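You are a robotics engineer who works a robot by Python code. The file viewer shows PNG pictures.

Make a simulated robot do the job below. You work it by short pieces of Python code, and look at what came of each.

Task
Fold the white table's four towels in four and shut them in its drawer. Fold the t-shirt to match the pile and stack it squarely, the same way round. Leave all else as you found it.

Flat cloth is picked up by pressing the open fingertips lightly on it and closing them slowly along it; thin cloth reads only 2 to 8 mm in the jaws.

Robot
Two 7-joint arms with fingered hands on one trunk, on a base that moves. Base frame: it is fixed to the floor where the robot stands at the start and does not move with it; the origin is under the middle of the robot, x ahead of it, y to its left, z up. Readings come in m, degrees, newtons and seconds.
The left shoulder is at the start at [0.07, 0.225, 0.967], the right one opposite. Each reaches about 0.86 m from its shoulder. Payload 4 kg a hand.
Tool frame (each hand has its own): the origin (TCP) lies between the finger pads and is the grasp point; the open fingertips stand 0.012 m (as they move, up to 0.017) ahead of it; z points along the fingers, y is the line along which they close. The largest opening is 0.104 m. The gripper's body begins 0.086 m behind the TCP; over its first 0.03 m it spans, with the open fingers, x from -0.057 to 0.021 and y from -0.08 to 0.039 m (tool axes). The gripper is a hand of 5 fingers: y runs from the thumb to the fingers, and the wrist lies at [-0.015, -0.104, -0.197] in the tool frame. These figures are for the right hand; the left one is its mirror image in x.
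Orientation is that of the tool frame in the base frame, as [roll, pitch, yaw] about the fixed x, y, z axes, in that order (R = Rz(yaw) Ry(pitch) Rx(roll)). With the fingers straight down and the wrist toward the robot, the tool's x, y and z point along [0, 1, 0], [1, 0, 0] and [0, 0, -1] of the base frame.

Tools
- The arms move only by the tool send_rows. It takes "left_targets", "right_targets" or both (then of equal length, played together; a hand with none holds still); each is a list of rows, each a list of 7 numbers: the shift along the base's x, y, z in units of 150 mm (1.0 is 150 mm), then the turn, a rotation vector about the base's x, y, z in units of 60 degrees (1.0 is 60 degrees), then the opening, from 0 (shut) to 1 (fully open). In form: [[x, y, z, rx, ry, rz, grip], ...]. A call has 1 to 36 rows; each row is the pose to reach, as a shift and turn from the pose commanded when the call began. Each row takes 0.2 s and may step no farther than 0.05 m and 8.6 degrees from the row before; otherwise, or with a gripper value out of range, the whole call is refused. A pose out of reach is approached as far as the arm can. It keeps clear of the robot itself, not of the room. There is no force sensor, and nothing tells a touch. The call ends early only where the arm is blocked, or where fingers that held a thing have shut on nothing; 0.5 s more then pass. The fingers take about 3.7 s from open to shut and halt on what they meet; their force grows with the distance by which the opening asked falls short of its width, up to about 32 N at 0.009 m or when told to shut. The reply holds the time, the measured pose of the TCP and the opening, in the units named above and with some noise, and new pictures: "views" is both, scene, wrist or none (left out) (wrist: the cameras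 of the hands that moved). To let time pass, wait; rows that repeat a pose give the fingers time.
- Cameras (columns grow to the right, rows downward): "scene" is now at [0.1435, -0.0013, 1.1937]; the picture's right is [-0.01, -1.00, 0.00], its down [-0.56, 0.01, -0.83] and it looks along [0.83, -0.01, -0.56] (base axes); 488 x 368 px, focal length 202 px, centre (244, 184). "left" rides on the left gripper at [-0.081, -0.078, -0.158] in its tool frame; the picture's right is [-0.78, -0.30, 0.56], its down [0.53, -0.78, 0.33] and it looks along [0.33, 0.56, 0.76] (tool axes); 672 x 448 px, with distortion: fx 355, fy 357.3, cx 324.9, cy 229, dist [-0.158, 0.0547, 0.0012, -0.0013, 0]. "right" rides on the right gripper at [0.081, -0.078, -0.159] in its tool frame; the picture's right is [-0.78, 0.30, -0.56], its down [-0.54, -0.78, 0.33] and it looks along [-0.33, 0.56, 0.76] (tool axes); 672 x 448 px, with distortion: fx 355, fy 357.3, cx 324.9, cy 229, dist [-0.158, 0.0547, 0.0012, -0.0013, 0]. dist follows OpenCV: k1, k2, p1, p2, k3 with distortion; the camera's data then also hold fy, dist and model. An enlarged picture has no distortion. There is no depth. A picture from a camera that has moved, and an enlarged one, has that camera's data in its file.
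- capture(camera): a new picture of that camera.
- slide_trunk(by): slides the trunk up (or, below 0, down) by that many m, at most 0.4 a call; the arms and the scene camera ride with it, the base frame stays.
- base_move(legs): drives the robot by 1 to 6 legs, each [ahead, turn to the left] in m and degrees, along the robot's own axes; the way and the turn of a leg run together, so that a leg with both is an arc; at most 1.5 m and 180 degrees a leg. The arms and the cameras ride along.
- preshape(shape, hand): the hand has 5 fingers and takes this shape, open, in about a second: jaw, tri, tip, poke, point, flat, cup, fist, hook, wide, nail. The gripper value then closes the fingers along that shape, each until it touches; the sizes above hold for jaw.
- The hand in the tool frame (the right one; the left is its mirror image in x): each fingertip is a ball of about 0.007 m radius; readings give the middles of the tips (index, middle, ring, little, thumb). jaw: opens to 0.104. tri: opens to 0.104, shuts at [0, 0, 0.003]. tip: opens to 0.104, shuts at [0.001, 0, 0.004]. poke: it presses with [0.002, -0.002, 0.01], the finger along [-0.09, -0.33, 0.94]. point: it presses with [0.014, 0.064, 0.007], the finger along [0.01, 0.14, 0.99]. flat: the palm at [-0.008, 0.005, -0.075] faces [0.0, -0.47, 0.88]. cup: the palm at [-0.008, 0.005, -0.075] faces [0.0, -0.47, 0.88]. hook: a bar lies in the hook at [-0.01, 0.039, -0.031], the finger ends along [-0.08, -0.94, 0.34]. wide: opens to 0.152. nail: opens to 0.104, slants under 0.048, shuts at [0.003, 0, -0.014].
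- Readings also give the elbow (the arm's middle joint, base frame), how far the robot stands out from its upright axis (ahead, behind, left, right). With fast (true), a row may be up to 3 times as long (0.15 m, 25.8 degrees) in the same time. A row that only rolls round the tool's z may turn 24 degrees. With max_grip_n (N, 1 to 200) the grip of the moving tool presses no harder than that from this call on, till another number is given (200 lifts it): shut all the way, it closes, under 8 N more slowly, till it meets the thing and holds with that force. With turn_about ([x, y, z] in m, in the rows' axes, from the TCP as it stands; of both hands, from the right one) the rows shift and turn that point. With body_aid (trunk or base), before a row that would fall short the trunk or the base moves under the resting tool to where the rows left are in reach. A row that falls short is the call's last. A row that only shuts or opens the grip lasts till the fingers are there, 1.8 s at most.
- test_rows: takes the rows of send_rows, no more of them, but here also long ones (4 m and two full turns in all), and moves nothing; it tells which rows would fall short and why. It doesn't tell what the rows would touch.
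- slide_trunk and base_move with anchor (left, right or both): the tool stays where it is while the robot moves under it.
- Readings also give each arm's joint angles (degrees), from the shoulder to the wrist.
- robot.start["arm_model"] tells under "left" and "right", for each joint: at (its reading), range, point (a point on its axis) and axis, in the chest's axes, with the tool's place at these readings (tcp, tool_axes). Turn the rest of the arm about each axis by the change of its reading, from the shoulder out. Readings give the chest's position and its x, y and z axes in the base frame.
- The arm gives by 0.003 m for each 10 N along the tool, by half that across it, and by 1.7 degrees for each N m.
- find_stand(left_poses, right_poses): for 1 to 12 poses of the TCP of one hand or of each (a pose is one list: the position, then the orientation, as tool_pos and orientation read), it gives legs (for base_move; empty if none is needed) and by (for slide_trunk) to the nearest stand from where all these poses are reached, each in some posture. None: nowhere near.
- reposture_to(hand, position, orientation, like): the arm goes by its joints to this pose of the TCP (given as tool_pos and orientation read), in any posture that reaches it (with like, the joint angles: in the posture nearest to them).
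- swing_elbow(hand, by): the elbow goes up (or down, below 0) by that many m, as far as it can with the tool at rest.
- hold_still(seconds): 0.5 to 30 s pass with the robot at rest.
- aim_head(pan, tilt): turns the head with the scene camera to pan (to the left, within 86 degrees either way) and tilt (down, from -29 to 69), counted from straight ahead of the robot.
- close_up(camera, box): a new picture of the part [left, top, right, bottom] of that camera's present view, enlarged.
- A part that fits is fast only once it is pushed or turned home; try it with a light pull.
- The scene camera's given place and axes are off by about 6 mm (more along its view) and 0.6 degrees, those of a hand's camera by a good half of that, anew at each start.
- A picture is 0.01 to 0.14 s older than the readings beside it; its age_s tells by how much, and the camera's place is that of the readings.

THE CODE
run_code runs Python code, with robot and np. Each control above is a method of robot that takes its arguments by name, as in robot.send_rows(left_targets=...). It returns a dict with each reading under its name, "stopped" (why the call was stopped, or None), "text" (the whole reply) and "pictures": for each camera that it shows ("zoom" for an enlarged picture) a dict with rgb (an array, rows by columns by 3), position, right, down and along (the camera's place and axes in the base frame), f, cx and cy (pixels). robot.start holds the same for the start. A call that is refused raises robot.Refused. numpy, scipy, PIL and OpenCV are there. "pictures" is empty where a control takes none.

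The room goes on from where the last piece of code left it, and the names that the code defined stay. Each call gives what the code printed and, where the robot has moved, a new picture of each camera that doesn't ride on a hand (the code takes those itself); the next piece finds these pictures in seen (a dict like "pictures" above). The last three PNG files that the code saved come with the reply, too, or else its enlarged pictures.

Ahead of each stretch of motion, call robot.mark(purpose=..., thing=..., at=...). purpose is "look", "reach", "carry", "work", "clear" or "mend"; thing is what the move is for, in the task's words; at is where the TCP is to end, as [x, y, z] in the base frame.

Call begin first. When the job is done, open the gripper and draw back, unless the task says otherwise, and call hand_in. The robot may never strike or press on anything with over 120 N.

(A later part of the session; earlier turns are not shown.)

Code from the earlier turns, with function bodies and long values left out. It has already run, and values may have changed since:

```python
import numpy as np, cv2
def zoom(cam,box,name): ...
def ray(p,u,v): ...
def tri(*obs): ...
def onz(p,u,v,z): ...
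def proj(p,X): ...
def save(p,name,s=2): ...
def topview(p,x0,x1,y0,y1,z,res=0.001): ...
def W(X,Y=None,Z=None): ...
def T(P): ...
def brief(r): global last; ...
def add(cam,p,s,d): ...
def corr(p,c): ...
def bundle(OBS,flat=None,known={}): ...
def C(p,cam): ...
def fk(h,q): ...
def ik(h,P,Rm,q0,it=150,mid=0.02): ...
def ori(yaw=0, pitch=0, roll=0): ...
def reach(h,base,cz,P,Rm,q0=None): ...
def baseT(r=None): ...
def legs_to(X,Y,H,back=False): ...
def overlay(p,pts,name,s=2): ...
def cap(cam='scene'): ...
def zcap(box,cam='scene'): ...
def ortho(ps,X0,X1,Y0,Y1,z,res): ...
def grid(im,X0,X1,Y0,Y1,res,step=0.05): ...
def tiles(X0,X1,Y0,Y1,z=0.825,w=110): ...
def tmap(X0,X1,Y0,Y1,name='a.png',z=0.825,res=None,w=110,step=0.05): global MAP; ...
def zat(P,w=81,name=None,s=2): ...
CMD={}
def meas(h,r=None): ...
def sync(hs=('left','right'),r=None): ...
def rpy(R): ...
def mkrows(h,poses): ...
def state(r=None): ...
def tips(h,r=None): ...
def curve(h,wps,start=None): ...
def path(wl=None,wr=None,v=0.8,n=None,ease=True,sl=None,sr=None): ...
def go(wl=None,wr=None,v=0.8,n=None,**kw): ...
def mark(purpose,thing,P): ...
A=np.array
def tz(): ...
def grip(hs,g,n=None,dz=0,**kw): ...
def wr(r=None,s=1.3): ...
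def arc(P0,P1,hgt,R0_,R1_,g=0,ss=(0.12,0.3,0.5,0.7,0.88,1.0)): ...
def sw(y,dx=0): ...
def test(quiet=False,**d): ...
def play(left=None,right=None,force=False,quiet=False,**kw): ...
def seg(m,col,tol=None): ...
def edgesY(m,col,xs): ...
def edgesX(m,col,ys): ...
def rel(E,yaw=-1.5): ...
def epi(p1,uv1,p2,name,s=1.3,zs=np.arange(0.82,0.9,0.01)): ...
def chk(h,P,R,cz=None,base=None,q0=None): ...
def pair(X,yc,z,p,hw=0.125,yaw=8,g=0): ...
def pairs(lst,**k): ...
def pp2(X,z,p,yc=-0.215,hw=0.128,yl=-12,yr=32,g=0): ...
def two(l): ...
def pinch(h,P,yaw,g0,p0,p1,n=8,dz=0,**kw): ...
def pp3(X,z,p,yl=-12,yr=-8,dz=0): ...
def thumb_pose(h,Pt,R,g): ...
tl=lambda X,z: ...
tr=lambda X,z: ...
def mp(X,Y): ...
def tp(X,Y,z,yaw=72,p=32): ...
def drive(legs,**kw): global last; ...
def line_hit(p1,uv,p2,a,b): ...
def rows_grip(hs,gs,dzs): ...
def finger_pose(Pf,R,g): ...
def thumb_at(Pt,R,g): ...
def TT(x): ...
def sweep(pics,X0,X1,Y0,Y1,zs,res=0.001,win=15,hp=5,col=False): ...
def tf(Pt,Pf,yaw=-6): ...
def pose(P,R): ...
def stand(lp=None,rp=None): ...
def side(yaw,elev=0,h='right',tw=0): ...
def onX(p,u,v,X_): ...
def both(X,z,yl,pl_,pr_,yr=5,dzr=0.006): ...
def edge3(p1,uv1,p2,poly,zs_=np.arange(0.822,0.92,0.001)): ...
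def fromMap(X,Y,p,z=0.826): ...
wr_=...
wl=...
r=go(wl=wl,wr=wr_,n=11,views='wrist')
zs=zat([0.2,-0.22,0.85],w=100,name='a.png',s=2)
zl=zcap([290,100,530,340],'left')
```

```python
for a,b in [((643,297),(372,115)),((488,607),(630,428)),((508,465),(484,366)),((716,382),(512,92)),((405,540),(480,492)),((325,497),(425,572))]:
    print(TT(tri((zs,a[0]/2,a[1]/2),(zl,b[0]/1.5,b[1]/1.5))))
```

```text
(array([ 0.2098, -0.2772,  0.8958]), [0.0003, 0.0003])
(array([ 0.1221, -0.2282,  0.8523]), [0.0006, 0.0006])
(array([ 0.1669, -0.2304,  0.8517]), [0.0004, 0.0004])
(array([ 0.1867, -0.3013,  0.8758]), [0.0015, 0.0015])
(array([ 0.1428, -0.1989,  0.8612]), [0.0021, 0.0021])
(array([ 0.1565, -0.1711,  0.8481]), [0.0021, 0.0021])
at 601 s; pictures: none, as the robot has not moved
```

```python
Rl=ori(15,-30)
pts=[([0.245,-0.225,0.925],ori(-10,-18),0.55),([0.256,-0.262,0.872],Rl,0.6),([0.21,-0.283,0.864],Rl,0.6),([0.165,-0.302,0.854],Rl,0.6)]
wl=[finger_pose(A(P),R,g) for P,R,g in pts]
q=None
for w in wl: q=chk('left',w[0],w[1],q0=q)
mark('work','t-shirt far sleeve cuff',wl[-1][0])
r=go(wl=wl,v=0.6,views='wrist')
print(tips('left'))
save(r['pictures']['left'],'b.png',1.5)
zs=zat([0.2,-0.22,0.85],w=120,name='a.png',s=2)
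```

```text
left [ 0.213 -0.219  0.94 ] e 0.0 [ 59.  49. -98. 133.  35. -79.  82.] [0.16 0.11 1.22]
left [ 0.226 -0.27   0.895] e 0.0 [ 54.  36. -92. 116.  46. -84. 100.] [0.18 0.05 1.17]
left [ 0.18  -0.291  0.887] e 0.0 [ 50.  33. -95. 120.  41. -87. 107.] [0.18 0.03 1.15]
left [ 0.135 -0.31   0.877] e 0.0 [ 46.  29. -98. 122.  36. -90. 113.] [0.17 0.01 1.13]
left [ 0.1352 -0.3107  0.8762] err mm [ 0.2 -0.6 -0.4] deg 0.1 w 0.0637 elb [0.18 0.01 1.14] q [48, 28, -100, 122, 36, -89, 115]
right [ 0.2003 -0.7202  0.9197] err mm [ 0.3 -0.2 -0.3] deg 0.1 w 0.0449 elb [-0.05 -0.9   1.33] q [25, 92, -84, 129, -16, -38, 103]
t 604.3 cz 1.337 stopped None
[[ 0.1673 -0.3081  0.8535]
 [ 0.1622 -0.2923  0.854 ]
 [ 0.16   -0.2752  0.8569]
 [ 0.1635 -0.2591  0.8666]
 [ 0.1011 -0.3204  0.8929]]
at 604 s; pictures: scene, b.png, a.png
```

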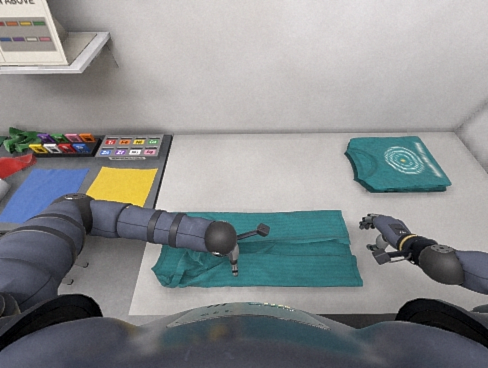

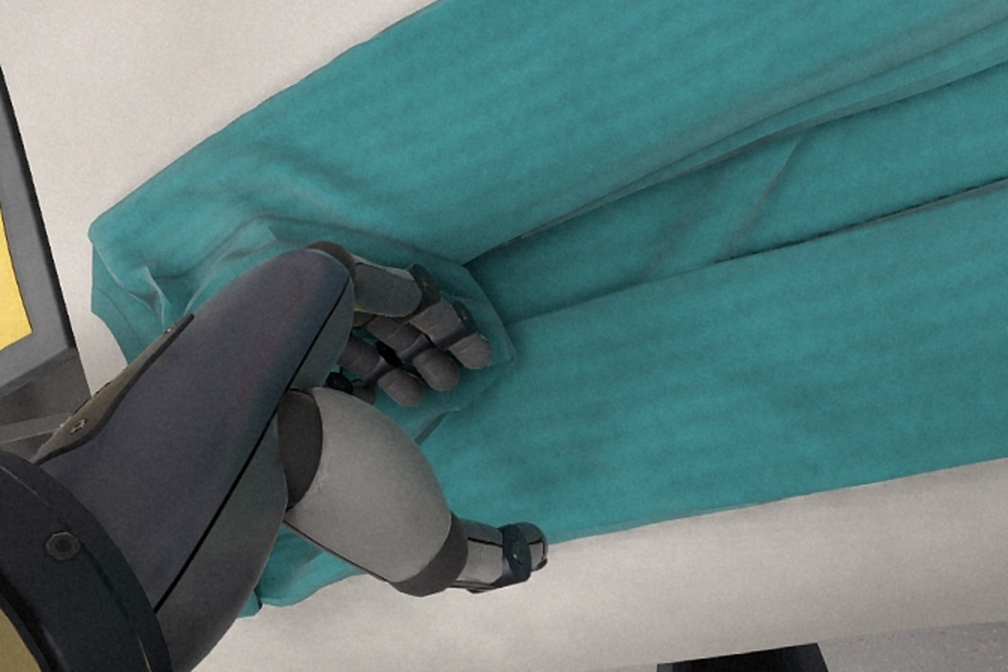

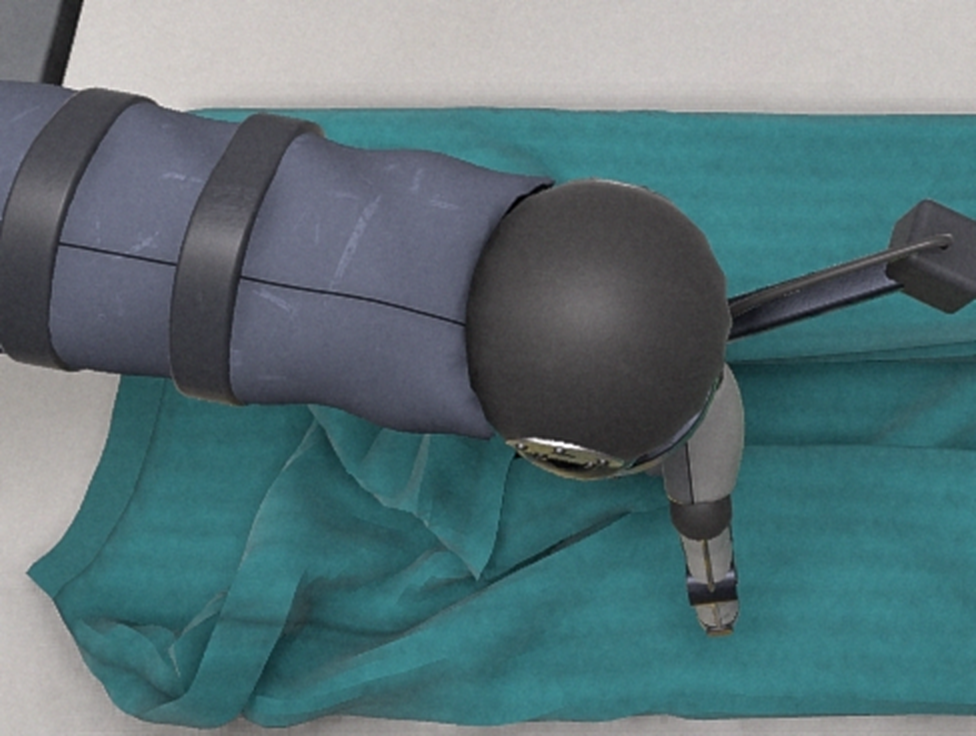

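```python
zs=zat([0.28,0.05,0.82],w=150,name='a.png',s=2)
zs2=zat([0.7,0.05,0.82],w=110,name='b.png',s=2)
state()
```

```text
left [ 0.1352 -0.3107  0.8762] err mm [ 0.2 -0.6 -0.4] deg 0.1 w 0.0637 elb [0.18 0.01 1.14] q [48, 28, -100, 122, 36, -89, 115]
right [ 0.2003 -0.7202  0.9197] err mm [ 0.3 -0.2 -0.3] deg 0.1 w 0.0449 elb [-0.05 -0.9   1.33] q [25, 92, -84, 129, -16, -38, 103]
t 604.3 cz 1.337 stopped None
at 604 s; pictures: a.png, b.png
```

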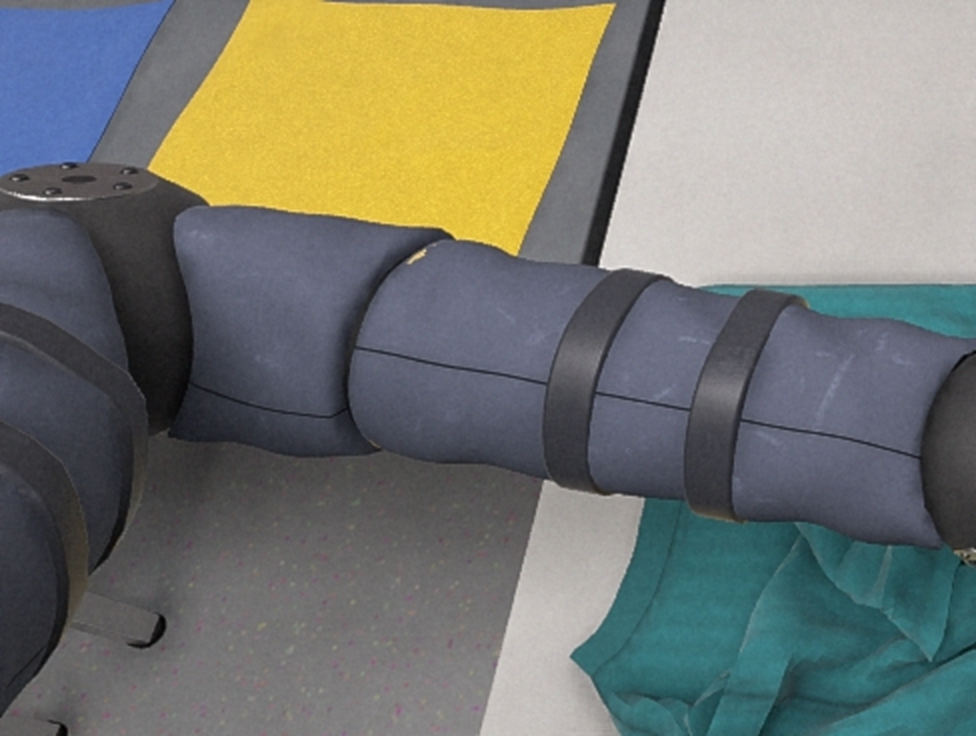

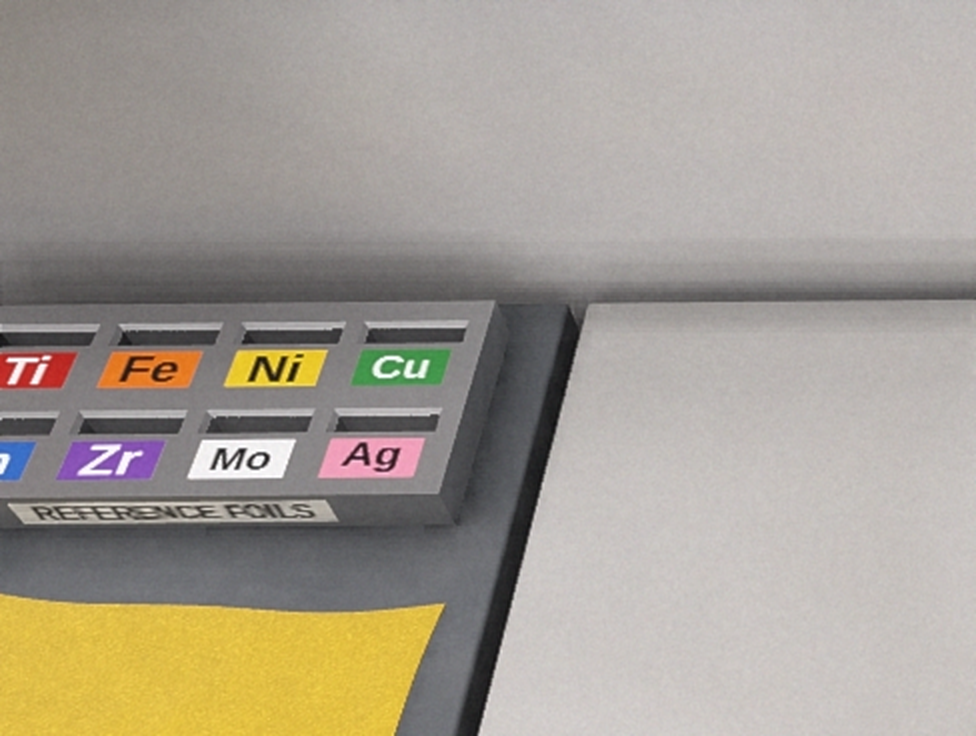

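```python
def hf(xl,xr,yl_,yr_):
    lp=[(A([xl,-0.69,0.835]),ori(yl_,0)),(A([xl,-0.39,1.11]),ori(yl_,0)),(A([xl,-0.11,0.865]),ori(yl_,15))]
    rp=[(A([xr,-0.69,0.835]),ori(yr_,0)),(A([xr,-0.39,1.11]),ori(yr_,0)),(A([xr,-0.11,0.865]),ori(yr_,-15))]
    return lp,rp
for a in [(0.097,0.285,-90,90),(0.285,0.097,-90,90),(0.097,0.285,-70,70),(0.285,0.097,-70,70)]:
    print(a); 
    try: print(stand(*hf(*a)))
    except Exception as e: print('ERR',e)
```

```text
(0.097, 0.285, -90, 90)
legs: None
by: None
None
(0.285, 0.097, -90, 90)
legs: None
by: None
None
(0.097, 0.285, -70, 70)
legs: None
by: None
None
(0.285, 0.097, -70, 70)
legs: None
by: None
None
at 604 s; pictures: scene
```

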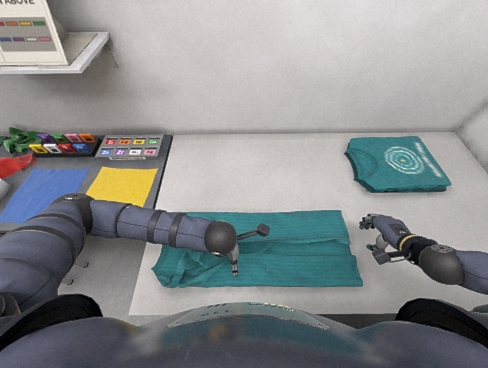

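```python
for a in [(0.097,0.285,-90,90),(0.285,0.097,-90,90),(0.285,0.097,-90,-90),(0.097,0.285,90,90)]:
    lp,rp=hf(*a);print(a)
    for nm,ii in (('start',[0]),('start+apex',[0,1]),('apex+end',[1,2]),('end',[2])):
        print(' ',nm,end=' ');stand([lp[i] for i in ii],[rp[i] for i in ii])
import itertools,time
def scan(h,P,R,bases,cz):
    out=[]
    for b in bases:
        q,e,el=reach(h,b,cz,P,R,None); out.append((b,round(e,3),q.round(0)))
    return out
t0=time.time();print(reach('left',[-0.15,-0.4,-30],1.25,A([0.097,-0.69,0.835]),ori(-90,0)),time.time()-t0)
```

```text
(0.097, 0.285, -90, 90)
  start stand -0.12 -0.425 -0.7 by 0.0 [[0.0, -90.0], [0.075, 0.0], [0.0, 90.0]]
  start+apex stand -0.195 -0.424 -0.7 by -0.1 [[0.0, 45.0], [-0.1061, 0.0], [0.0, -45.0]]
  apex+end stand -0.119 -0.35 14.3 by -0.1 [[0.0, 15.0]]
  end stand -0.119 -0.35 14.3 by -0.1 [[0.0, 15.0]]
(0.285, 0.097, -90, 90)
  start stand -0.045 -0.426 -0.7 by -0.1 [[0.0, -45.0], [0.1061, 0.0], [0.0, 45.0]]
  start+apex stand -0.12 -0.425 -15.7 by -0.1 [[0.0, -90.0], [0.075, 0.0], [0.0, 75.0]]
  apex+end stand -0.267 -0.198 -15.7 by -0.1 [[0.0, -45.0], [-0.2121, 0.0], [0.0, 30.0]]
  end stand -0.194 -0.349 -0.7 by -0.4 [[-0.075, 0.0]]
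(0.285, 0.097, -90, -90)
  start stand 0.029 -0.502 -0.7 by 0.0 [[0.0, -45.0], [0.2121, 0.0], [0.0, 45.0]]
  start+apex stand -0.119 -0.35 -30.7 by -0.3 [[0.0, -30.0]]
  apex+end stand -0.194 -0.349 14.3 by -0.3 [[-0.075, 0.0], [0.0, 15.0]]
  end stand -0.267 -0.198 -0.7 by -0.2 [[0.0, -45.0], [-0.2121, 0.0], [0.0, 45.0]]
(0.097, 0.285, 90, 90)
  start stand -0.046 -0.501 -30.7 by -0.1 [[0.0, -63.4], [0.1677, 0.0], [0.0, 33.4]]
  start+apex stand -0.196 -0.499 -15.7 by -0.2 [[0.0, 63.4], [-0.1677, 0.0], [0.0, -78.4]]
  apex+end stand -0.119 -0.35 14.3 by -0.3 [[0.0, 15.0]]
  end stand -0.044 -0.351 14.3 by 0.0 [[0.075, 0.0], [0.0, 15.0]]
(array([ 54.6   ,  12.9427, -95.8349, 105.871 ,  28.5974, -58.1558,  43.3253]), np.float64(2.5748268943614322e-05), array([ 0.3345,  0.2795, -0.1905])) 0.005383968353271484
at 604 s; pictures: scene
```

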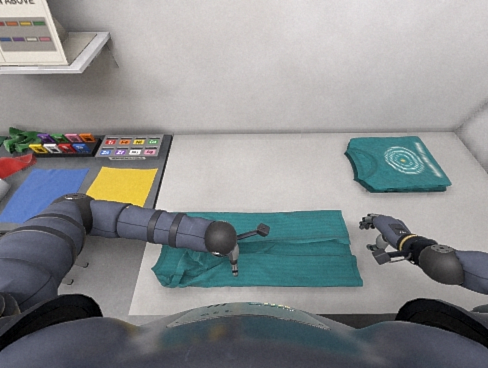

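```python
def tryp(b,cz,lp,rp):
    print('base',b,'cz',cz)
    for h,ps in (('left',lp),('right',rp)):
        q=None
        for P,R in ps: q=chk(h,P,R,cz=cz,base=b,q0=q)
lp,rp=hf(0.097,0.283,-90,90)
for H in (-10,-20):
    tryp([-0.119,-0.35,H],1.25,lp[:2],rp[:2])
for H in (15,25,35):
    tryp([-0.119,-0.35,H],1.25,lp[1:],rp[1:])
```

```text
base [-0.119, -0.35, -10] cz 1.25
left [ 0.097 -0.69   0.835] e 0.0 [  67.  -20. -112.   82.   45.  -44.   42.] [ 0.24 -0.32  1.12]
left [ 0.097 -0.39   1.11 ] e 0.039 [  66.   13.  -52.  142.   79. -100.   34.] [ 0.3  -0.13  1.13]
right [ 0.283 -0.69   0.835] e 0.0 [ 56.  58. -81.  87. 113. -62. -87.] [ 0.02 -0.88  1.15]
right [ 0.283 -0.39   1.11 ] e 0.0 [ 87.  29. -76. 110. 104. -68. -20.] [ 0.18 -0.77  1.24]
base [-0.119, -0.35, -20] cz 1.25
left [ 0.097 -0.69   0.835] e 0.0 [  67.  -10. -110.   89.   38.  -48.   51.] [ 0.27 -0.34  1.12]
left [ 0.097 -0.39   1.11 ] e 0.068 [  61.   11.  -42.  142.   80. -113.   39.] [ 0.32 -0.22  1.1 ]
right [ 0.283 -0.69   0.835] e 0.0 [ 66.  43. -91.  78. 116. -63. -89.] [ 0.02 -0.86  1.14]
right [ 0.283 -0.39   1.11 ] e 0.0 [ 95.  16. -85. 100. 113. -62. -29.] [ 0.15 -0.76  1.28]
base [-0.119, -0.35, 15] cz 1.25
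left [ 0.097 -0.39   1.11 ] e 0.0 [ 90.  10. -77. 134.  86. -65.  22.] [0.2  0.01 1.25]
left [ 0.097 -0.11   0.865] e 0.0 [ 51.  73. -92. 121. 119. -43. -89.] [-0.1   0.21  1.18]
right [ 0.283 -0.39   1.11 ] e 0.0 [ 55.  54. -36. 131.  95. -84.  -6.] [ 0.24 -0.76  1.15]
right [ 0.283 -0.11   0.865] e 0.0 [ 54.   1. -73.  80.  53. -75.  -4.] [ 0.26 -0.47  1.06]
base [-0.119, -0.35, 25] cz 1.25
left [ 0.097 -0.39   1.11 ] e 0.0 [ 89.   2. -77. 128.  89. -64.  12.] [0.15 0.02 1.25]
left [ 0.097 -0.11   0.865] e 0.0 [ 54.  60. -90. 115. 116. -50. -85.] [-0.13  0.2   1.14]
right [ 0.283 -0.39   1.11 ] e 0.0 [ -5. 144.  -5. 138.   3.  23. 100.] [ 0.16 -0.68  1.51]
right [ 0.283 -0.11   0.865] e 0.183 [-64. 145.  40. 116. -70.  17. 170.] [ 0.35 -0.58  1.36]
base [-0.119, -0.35, 35] cz 1.25
left [ 0.097 -0.39   1.11 ] e 0.0 [ 88.  -6. -77. 122.  93. -65.   3.] [0.11 0.02 1.24]
left [ 0.097 -0.11   0.865] e 0.0 [ 55.  46. -87. 107. 113. -59. -83.] [-0.16  0.17  1.11]
right [ 0.283 -0.39   1.11 ] e 0.007 [ 10. 145. -26. 142.   2.  26.  97.] [ 0.16 -0.67  1.51]
right [ 0.283 -0.11   0.865] e 0.121 [-64. 145.  37. 120.  70. -21.  38.] [ 0.38 -0.49  1.36]
at 604 s; pictures: none, as the robot has not moved
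```

```python
RG={h:A(robot.start['arm_model'][h]['range']) for h in ('left','right')}
def marg(h,b,cz,ps,q0):
    m=99;q=q0
    for P,R in ps:
        q,e,el=reach(h,b,cz,P,R,q)
        if e>0.003: return -100*e-1,q
        mm=np.minimum(q-RG[h][:,0],RG[h][:,1]-q); mm[3]=min(RG[h][3,1]-q[3],(q[3]-30)*0.6)
        m=min(m,mm.min())
    return m,q
YZ=[(-0.69,0.835),(-0.54,0.99),(-0.39,1.11),(-0.25,1.0),(-0.11,0.865)]
LP=[(A([0.097,y,z]),ori(-90,p_)) for (y,z),p_ in zip(YZ,(0,0,0,8,15))]
RP=[(A([0.283,y,z]),ori(90,p_)) for (y,z),p_ in zip(YZ,(0,0,0,-8,-15))]
ql0=A([67,-10,-110,89,38,-48,51.]);qr0=A([56,58,-81,87,113,-62,-87.])
res=[]
t0=time.time()
for bx in (-0.14,-0.18,-0.22):
  for by in (-0.35,-0.40,-0.45):
    for cz in (1.15,1.25,1.335):
      b1=[];b2=[]
      for H in (-25,-15,-5):
        ml,ql=marg('left',[bx,by,H],cz,LP[:3],ql0);mr,qr=marg('right',[bx,by,H],cz,RP[:3],qr0);b1.append((min(ml,mr),H))
      for H in (5,15,25):
        ml,ql=marg('left',[bx,by,H],cz,LP[2:],A([90,10,-77,134,86,-65,22.]));mr,qr=marg('right',[bx,by,H],cz,RP[2:],A([70,40,-60,115,100,-75,-10.]));b2.append((min(ml,mr),H))
      res.append((round(min(max(b1)[0],max(b2)[0]),1),bx,by,cz,np.round(max(b1),1),np.round(max(b2),1)))
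res.sort(key=lambda x:-x[0])
for x in res[:14]: print(x)
print(time.time()-t0)
```

```text
(np.float64(12.0), -0.22, -0.4, 1.15, array([12., -5.]), array([22.8, 25. ]))
(np.float64(11.4), -0.22, -0.45, 1.15, array([11.4, -5. ]), array([13.6, 25. ]))
(np.float64(11.0), -0.22, -0.35, 1.15, array([ 11., -15.]), array([22., 25.]))
(np.float64(7.9), -0.18, -0.4, 1.15, array([ 7.9, -5. ]), array([18.4, 25. ]))
(np.float64(6.6), -0.22, -0.4, 1.25, array([ 6.6, -5. ]), array([18.1, 25. ]))
(np.float64(5.7), -0.18, -0.35, 1.15, array([  5.7, -15. ]), array([17.7, 25. ]))
(np.float64(5.0), -0.18, -0.45, 1.15, array([ 5., -5.]), array([19.5, 25. ]))
(np.float64(4.9), -0.22, -0.4, 1.335, array([ 4.9, -5. ]), array([ 9.8, 25. ]))
(np.float64(3.6), -0.22, -0.45, 1.25, array([ 3.6, -5. ]), array([ 7.5, 25. ]))
(np.float64(3.2), -0.22, -0.35, 1.25, array([  3.2, -15. ]), array([24.3, 25. ]))
(np.float64(2.4), -0.14, -0.4, 1.15, array([ 2.4, -5. ]), array([10.4, 25. ]))
(np.float64(2.0), -0.14, -0.35, 1.15, array([ 2., -5.]), array([ 9.6, 25. ]))
(np.float64(2.0), -0.18, -0.35, 1.25, array([ 2., -5.]), array([17.9, 25. ]))
(np.float64(2.0), -0.18, -0.35, 1.335, array([ 2., -5.]), array([17.1, 25. ]))
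5.817870140075684
at 604 s; pictures: none, as the robot has not moved
```

```python
mark('reach','t-shirt hem',[0.097,-0.69,0.87])
wl=[(CMD['left'][0]+[0.005,-0.01,0.035],ori(5,-26),0.55),(A([0.21,-0.46,0.95]),ori(-55,-5),0.45)]
wr_=[(A([0.25,-0.69,0.945]),ori(25,2),0.42),(A([0.40,-0.60,0.96]),ori(75,0),0.45)]
r=go(wl=wl,wr=wr_,v=0.85)
r=drive([[-0.10,0],[0,-10]])
r=robot.slide_trunk(by=-0.16,anchor='both');last=r;sync();state()
r=robot.aim_head(pan=0,tilt=50);last=r
tmap(0.0,0.46,-0.78,0.02,'c.png',z=0.83)
```

```text
left [ 0.2099 -0.4601  0.95  ] err mm [-0.1 -0.1  0. ] deg 0.2 w 0.0469 elb [ 0.26 -0.09  1.22] q [70, 10, -107, 114, 34, -64, 64]
right [ 0.4006 -0.6     0.9599] err mm [ 0.6 -0.  -0.1] deg 0.1 w 0.0464 elb [ 0.11 -0.83  1.22] q [53, 55, -68, 86, 101, -57, -58]
t 607.5 cz 1.3359 stopped None
base [ -0.2176  -0.3453 -10.8   ] stopped None
left [ 0.0863 -0.5147  0.9504] err mm [0. 0. 0.] deg 0.0 w 0.0469 elb [ 0.22 -0.16  1.15] q [86, 10, -90, 124, 58, -75, 62]
right [ 0.2495 -0.6845  0.9607] err mm [0. 0. 0.] deg 0.0 w 0.0465 elb [-0.07 -0.88  1.12] q [68, 59, -63, 96, 105, -72, -45]
t 612.9 cz 1.1744 stopped None
at 614 s; pictures: scene, c.png
```

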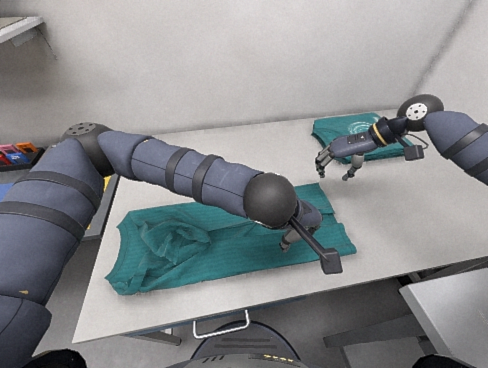

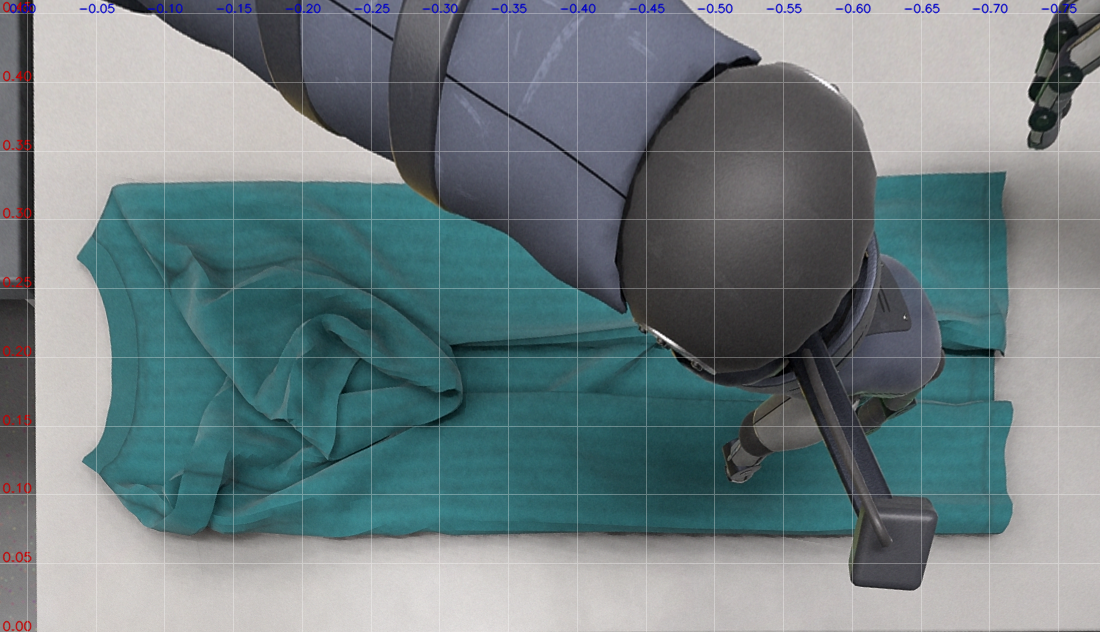

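```python
zs3=zat([0.2,-0.19,0.84],w=130,name='a.png',s=2)
pr=cap('right');save(pr,'b.png',1.5)
u,v=proj(pr,W([0.2,-0.2,0.84]))[0];print(u,v)
```

```text
222.65961483884576 -60.164148937435925
at 614 s; pictures: a.png, b.png
```

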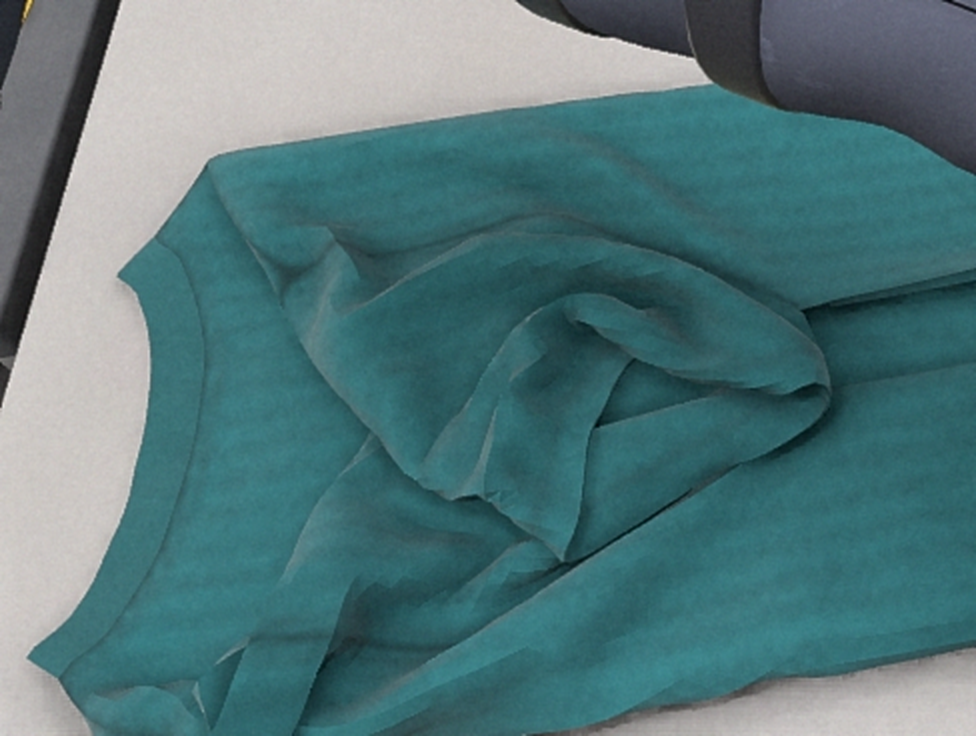

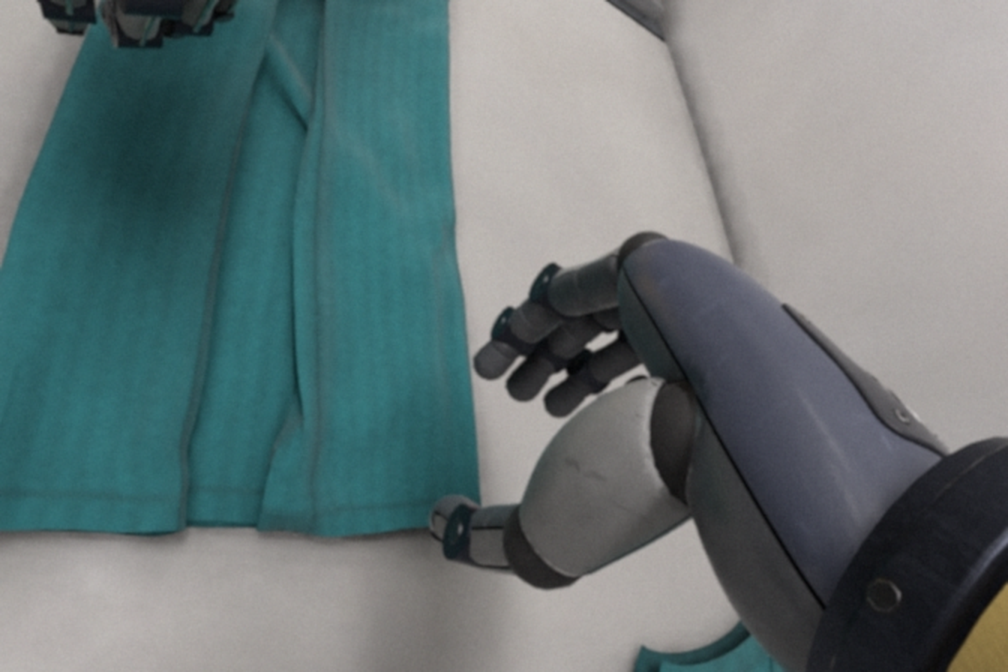

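```python
TL=A([0.101,-0.666,0.8308]); FL=A([0.101,-0.728,0.8295])
TR=A([0.288,-0.725,0.8292]); FR=A([0.288,-0.664,0.8305])
up=A([0,0,0.02])
wl=tf(TL+up,FL+up,yaw=-90); wr_=tf(TR+up,FR+up,yaw=90)
mark('reach','t-shirt hem',wl[0]-up)
r=go(wl=[(wl[0]+[0,0.02,0.04],ori(-85,0),wl[2]),wl],wr=[(wr_[0]+[-0.005,0,0.04],ori(85,0),wr_[2]),wr_],v=0.75,views='wrist')
print(tips('left'),tips('right'))
pl=r['pictures']['left'];pr=r['pictures']['right']
save(pl,'a.png',1.5);save(pr,'b.png',1.5)
```

```text
left [ 0.1006 -0.6976  0.8521] err mm [-0.4 -0.1 -1. ] deg 0.2 w 0.0469 elb [ 0.16 -0.29  1.07] q [70, -14, -92, 77, 61, -53, 16]
right [ 0.2879 -0.6948  0.8517] err mm [-0.1 -0.7 -1.2] deg 0.2 w 0.0465 elb [-0.01 -0.83  1.07] q [63, 43, -66, 66, 108, -82, -85]
t 616.2 cz 1.176 stopped None
[[ 0.0947 -0.7271  0.8471]
 [ 0.1115 -0.7282  0.8467]
 [ 0.128  -0.7283  0.8514]
 [ 0.1428 -0.73    0.8635]
 [ 0.1006 -0.6667  0.85  ]] [[ 0.2816 -0.6646  0.8495]
 [ 0.2985 -0.664   0.8483]
 [ 0.3153 -0.6634  0.852 ]
 [ 0.3313 -0.6628  0.8648]
 [ 0.2884 -0.7251  0.8484]]
at 616 s; pictures: scene, a.png, b.png
```

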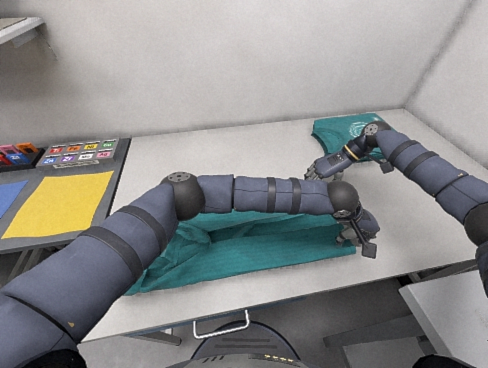

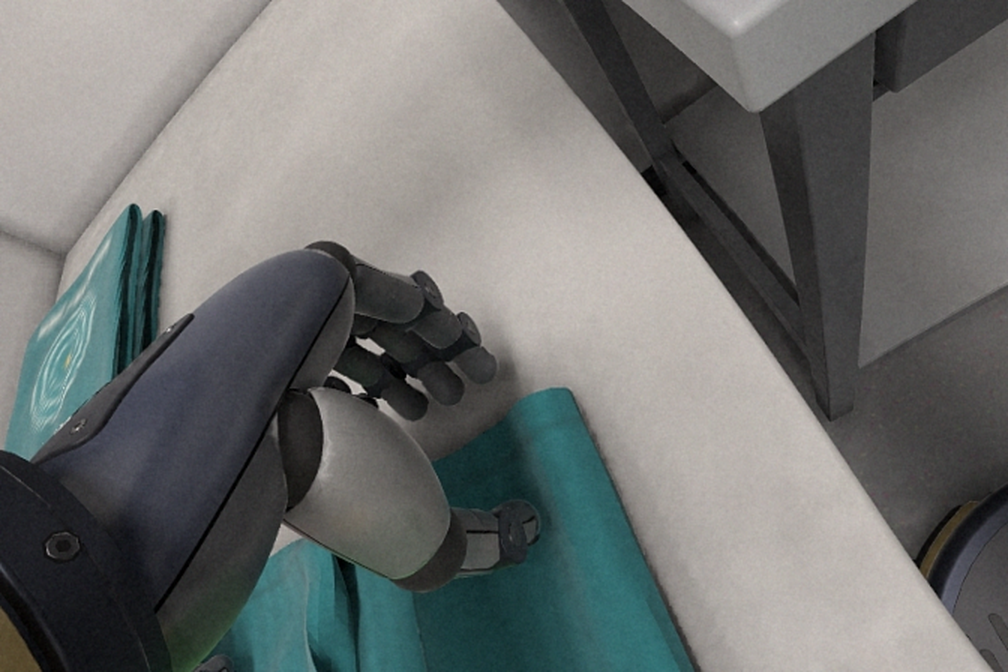

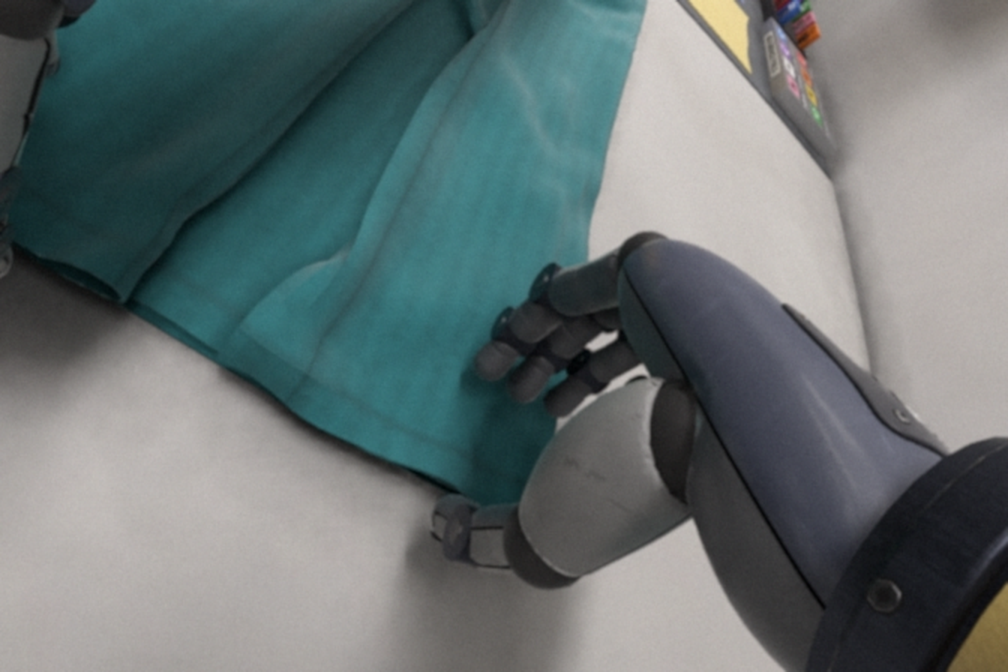

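```python
for uv in [(565,388),(512,410),(435,462)]: print('L',uv,T(onz(pl,uv[0]/1.5,uv[1]/1.5,0.83)))
for uv in [(300,415),(400,465),(460,492),(555,430)]: print('R',uv,T(onz(pr,uv[0]/1.5,uv[1]/1.5,0.827)))
TL=A([0.101,-0.665,0.8310]); FL=A([0.101,-0.727,0.8318])
TR=A([0.288,-0.724,0.8300]); FR=A([0.288,-0.662,0.8312])
r=go(wl=[tf(TL,FL,yaw=-90)],wr=[tf(TR,FR,yaw=90)],v=0.4)
print(tips('left'),tips('right'))
el_=thumb_at(TL+[0,-0.008,0],ori(-90,0),0); el_[0][2]=0.8338
er_=finger_pose(FR+[0,-0.008,0],ori(90,0),0); er_[0][2]=0.8335
r=go(wl=[el_],wr=[er_],n=11)
r=grip(['left','right'],0,n=2,views='wrist')
print(tips('left'),tips('right'))
save(r['pictures']['left'],'a.png',1.5);save(r['pictures']['right'],'b.png',1.5)
```

```text
L (565, 388) [ 0.0741 -0.7109  0.83  ]
L (512, 410) [ 0.0986 -0.7152  0.83  ]
L (435, 462) [ 0.142  -0.7134  0.83  ]
R (300, 415) [ 0.2295 -0.7113  0.827 ]
R (400, 465) [ 0.2704 -0.7092  0.827 ]
R (460, 492) [ 0.2976 -0.707   0.827 ]
R (555, 430) [ 0.3338 -0.6587  0.827 ]
left [ 0.0994 -0.6955  0.8349] err mm [-1.6  1.   0.5] deg 0.3 w 0.0467 elb [ 0.16 -0.28  1.05] q [68, -13, -93, 77, 59, -51, 16]
right [ 0.2876 -0.6929  0.8339] err mm [-0.4 -0.4  0.3] deg 0.1 w 0.0475 elb [-0.   -0.83  1.06] q [62, 42, -65, 64, 108, -81, -86]
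t 616.9 cz 1.1762 stopped None
[[ 0.0935 -0.7251  0.8307]
 [ 0.1103 -0.7262  0.8302]
 [ 0.1268 -0.7262  0.8349]
 [ 0.1417 -0.7276  0.8469]
 [ 0.0994 -0.6646  0.832 ]] [[ 0.2813 -0.6627  0.8316]
 [ 0.2983 -0.6635  0.8314]
 [ 0.315  -0.6616  0.8342]
 [ 0.3302 -0.6597  0.847 ]
 [ 0.2888 -0.7237  0.8298]]
left [ 0.0995 -0.6808  0.8337] err mm [-1.5  0.2 -0.1] deg 0.1 w 0.0079 elb [ 0.17 -0.27  1.05] q [68, -10, -93, 81, 58, -52, 17]
right [ 0.2884 -0.6771  0.8348] err mm [ 0.4 -0.1  1.3] deg 0.4 w 0.007 elb [-0.   -0.83  1.06] q [62, 42, -66, 68, 106, -80, -83]
t 619.6 cz 1.1761 stopped None
left [ 0.1001 -0.6808  0.8341] err mm [-0.9  0.2  0.3] deg 0.1 w 0.0049 elb [ 0.17 -0.27  1.05] q [68, -10, -93, 81, 58, -52, 17]
right [ 0.2886 -0.677   0.8356] err mm [0.6 0.  2.1] deg 0.4 w 0.0029 elb [-0.   -0.83  1.06] q [62, 42, -66, 68, 106, -80, -83]
t 620.8 cz 1.1761 stopped None
[[ 0.0903 -0.6959  0.8286]
 [ 0.11   -0.6877  0.832 ]
 [ 0.128  -0.6861  0.8333]
 [ 0.1423 -0.6871  0.8465]
 [ 0.0937 -0.6835  0.8361]] [[ 0.2826 -0.6657  0.8307]
 [ 0.2997 -0.6686  0.8324]
 [ 0.3165 -0.6735  0.8362]
 [ 0.3302 -0.6706  0.848 ]
 [ 0.2877 -0.6739  0.8376]]
at 622 s; pictures: scene, a.png, b.png
```

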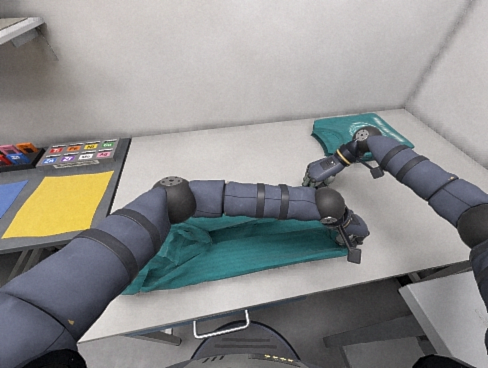

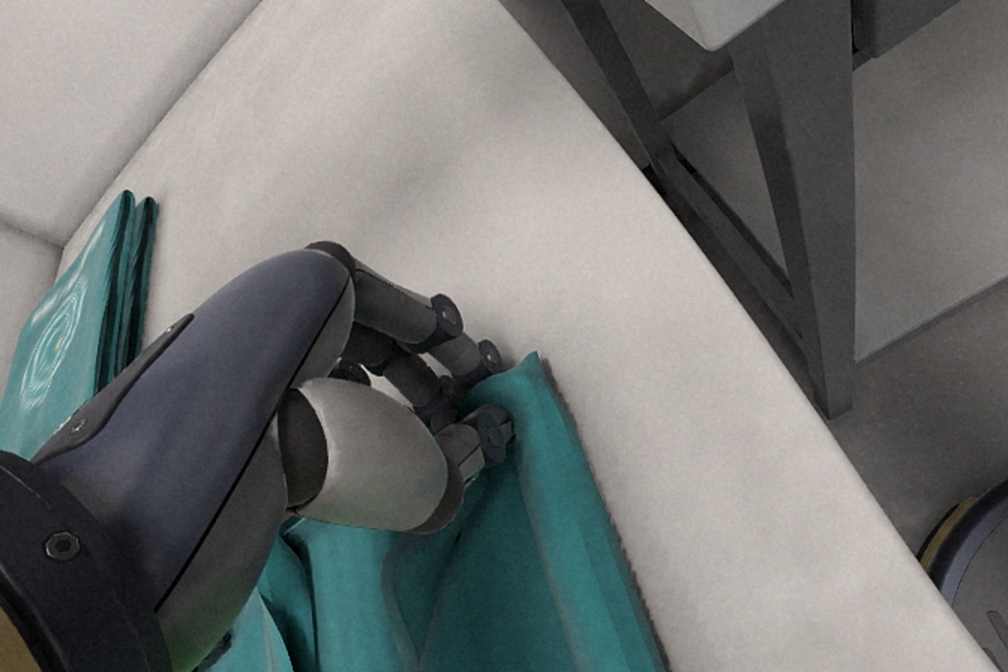

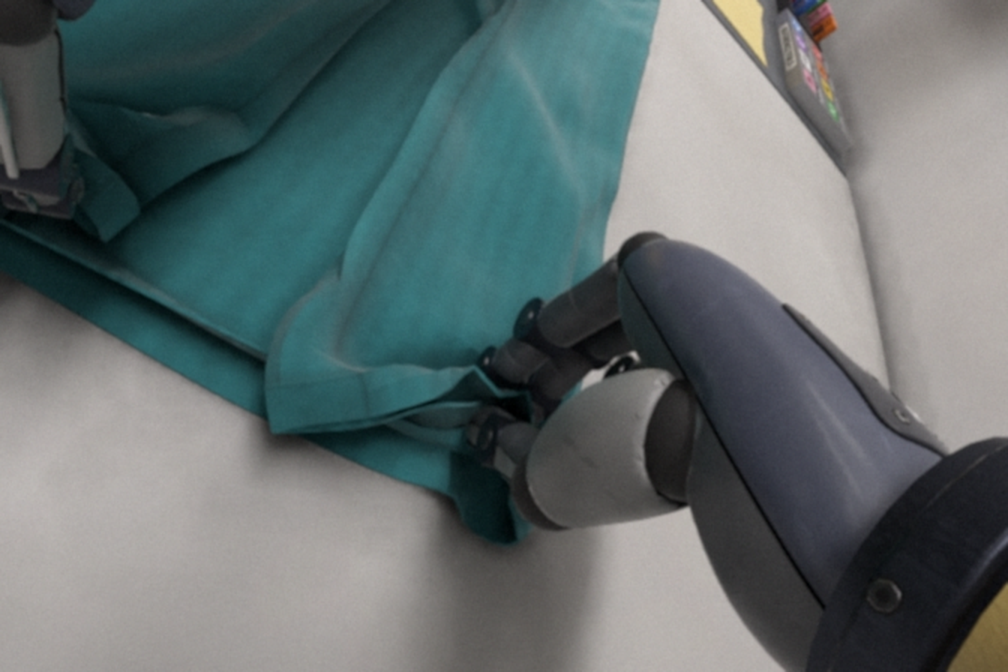

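```python
mark('work','t-shirt half fold',[0.1,-0.39,1.1])
r=go(wl=[(A([0.098,-0.66,0.878]),ori(-90,0),0)],wr=[(A([0.29,-0.657,0.878]),ori(90,0),0)],v=0.35,views='wrist')
save(r['pictures']['left'],'a.png',1.5);save(r['pictures']['right'],'b.png',1.5)
zs=zat([0.2,-0.67,0.86],w=110,name='c.png',s=2)
```

```text
left [ 0.0977 -0.6602  0.8783] err mm [-0.3 -0.2  0.3] deg 0.1 w 0.0048 elb [ 0.18 -0.25  1.07] q [71, -7, -90, 90, 59, -57, 20]
right [ 0.2909 -0.6573  0.8802] err mm [ 0.9 -0.3  2.2] deg 0.4 w 0.0003 elb [ 0.   -0.83  1.07] q [65, 42, -64, 73, 106, -82, -76]
t 622.9 cz 1.176 stopped None
at 624 s; pictures: scene, a.png, b.png, c.png
```

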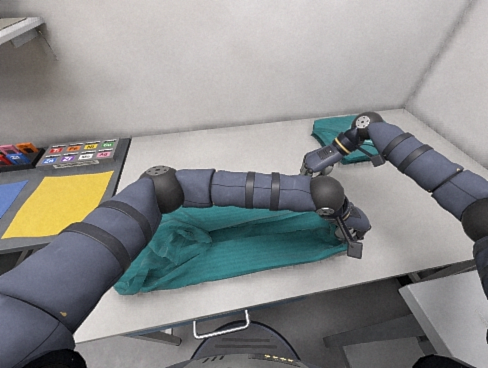

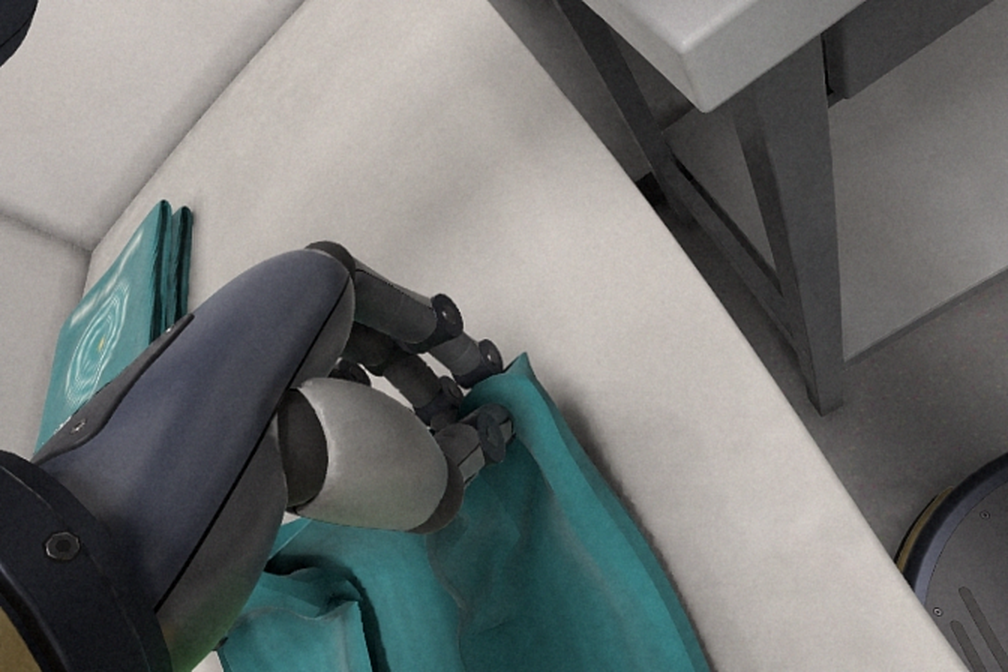

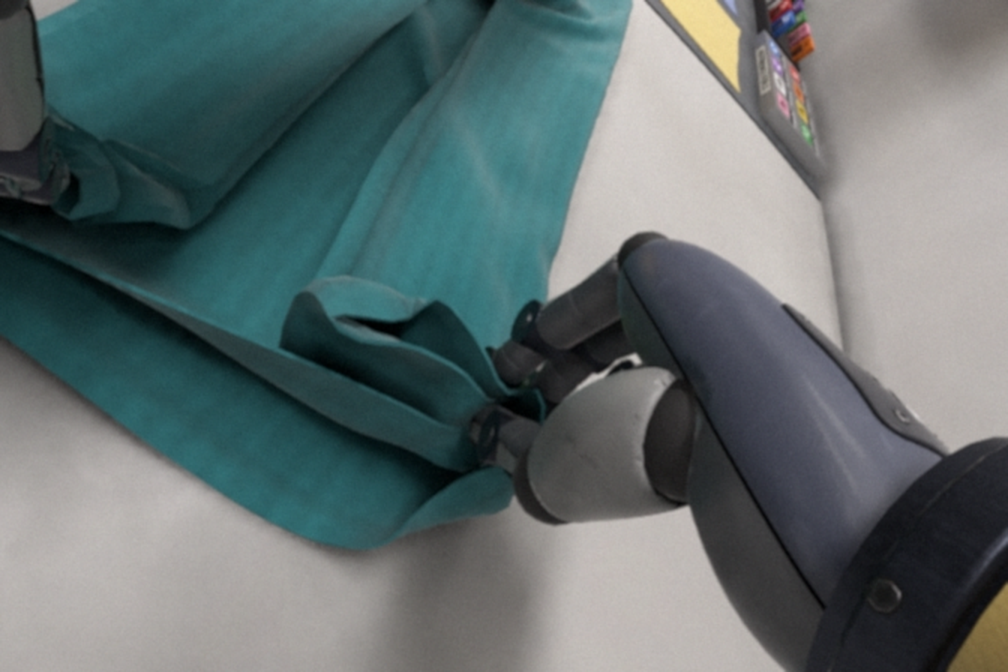

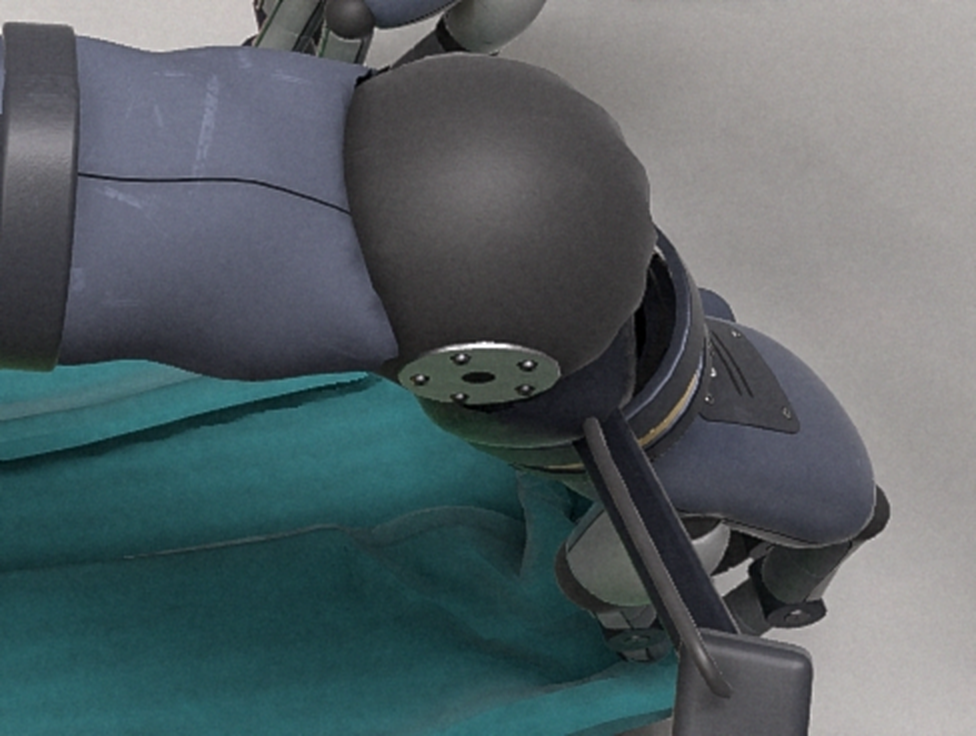

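```python
tmap(-0.03,0.46,-0.78,0.05,'c.png',z=0.83)
print(tips('right'))
```

```text
[[ 0.2838 -0.6452  0.8754]
 [ 0.303  -0.6485  0.8754]
 [ 0.3188 -0.6547  0.8802]
 [ 0.3324 -0.6531  0.8924]
 [ 0.2911 -0.6532  0.8811]]
at 624 s; pictures: c.png
```

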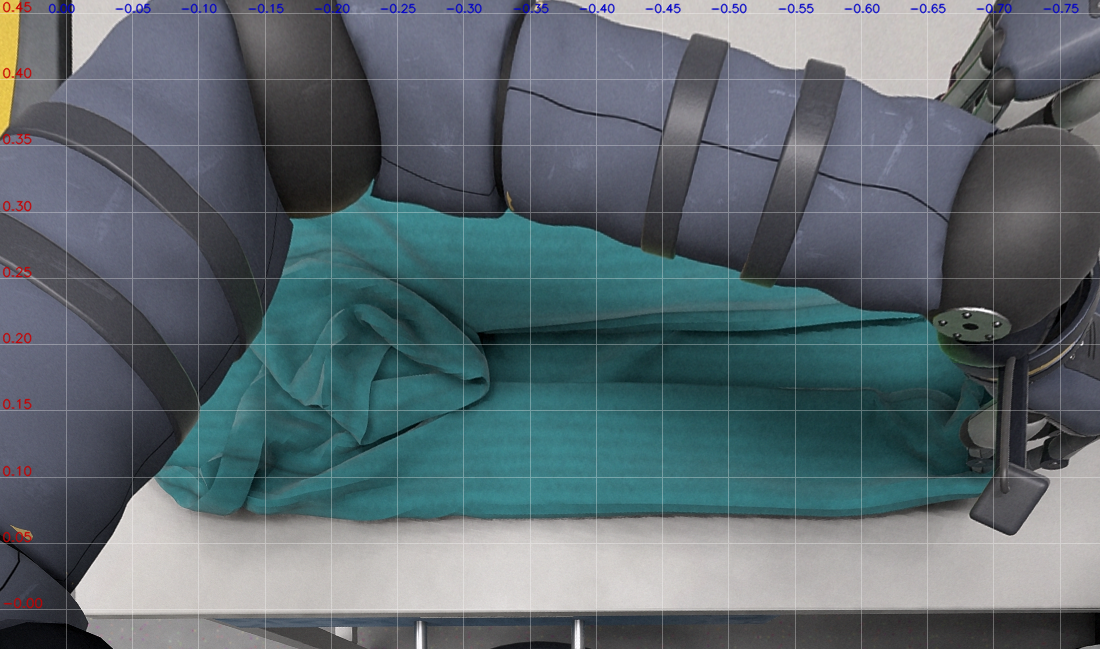

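```python
YZ=[(-0.565,0.985),(-0.44,1.09)]
r=go(wl=[(A([0.097,y,z]),ori(-90,0),0) for y,z in YZ],wr=[(A([0.29,y,z]),ori(90,0),0) for y,z in YZ],v=0.5,views='wrist')
save(r['pictures']['left'],'a.png',1.5);save(r['pictures']['right'],'b.png',1.5)
zs=zat([0.2,-0.38,0.92],w=260,name='c.png',s=2)
```

```text
left [ 0.0967 -0.4402  1.09  ] err mm [-0.3 -0.2  0. ] deg 0.1 w 0.0047 elb [ 0.21 -0.06  1.18] q [89, 27, -65, 128, 90, -75, 24]
right [ 0.2902 -0.4403  1.0922] err mm [ 0.2 -0.3  2.2] deg 0.4 w 0.0003 elb [ 0.1  -0.74  1.16] q [86, 21, -64, 82, 107, -85, -39]
t 627.2 cz 1.1763 stopped None
at 628 s; pictures: scene, a.png, b.png, c.png
```

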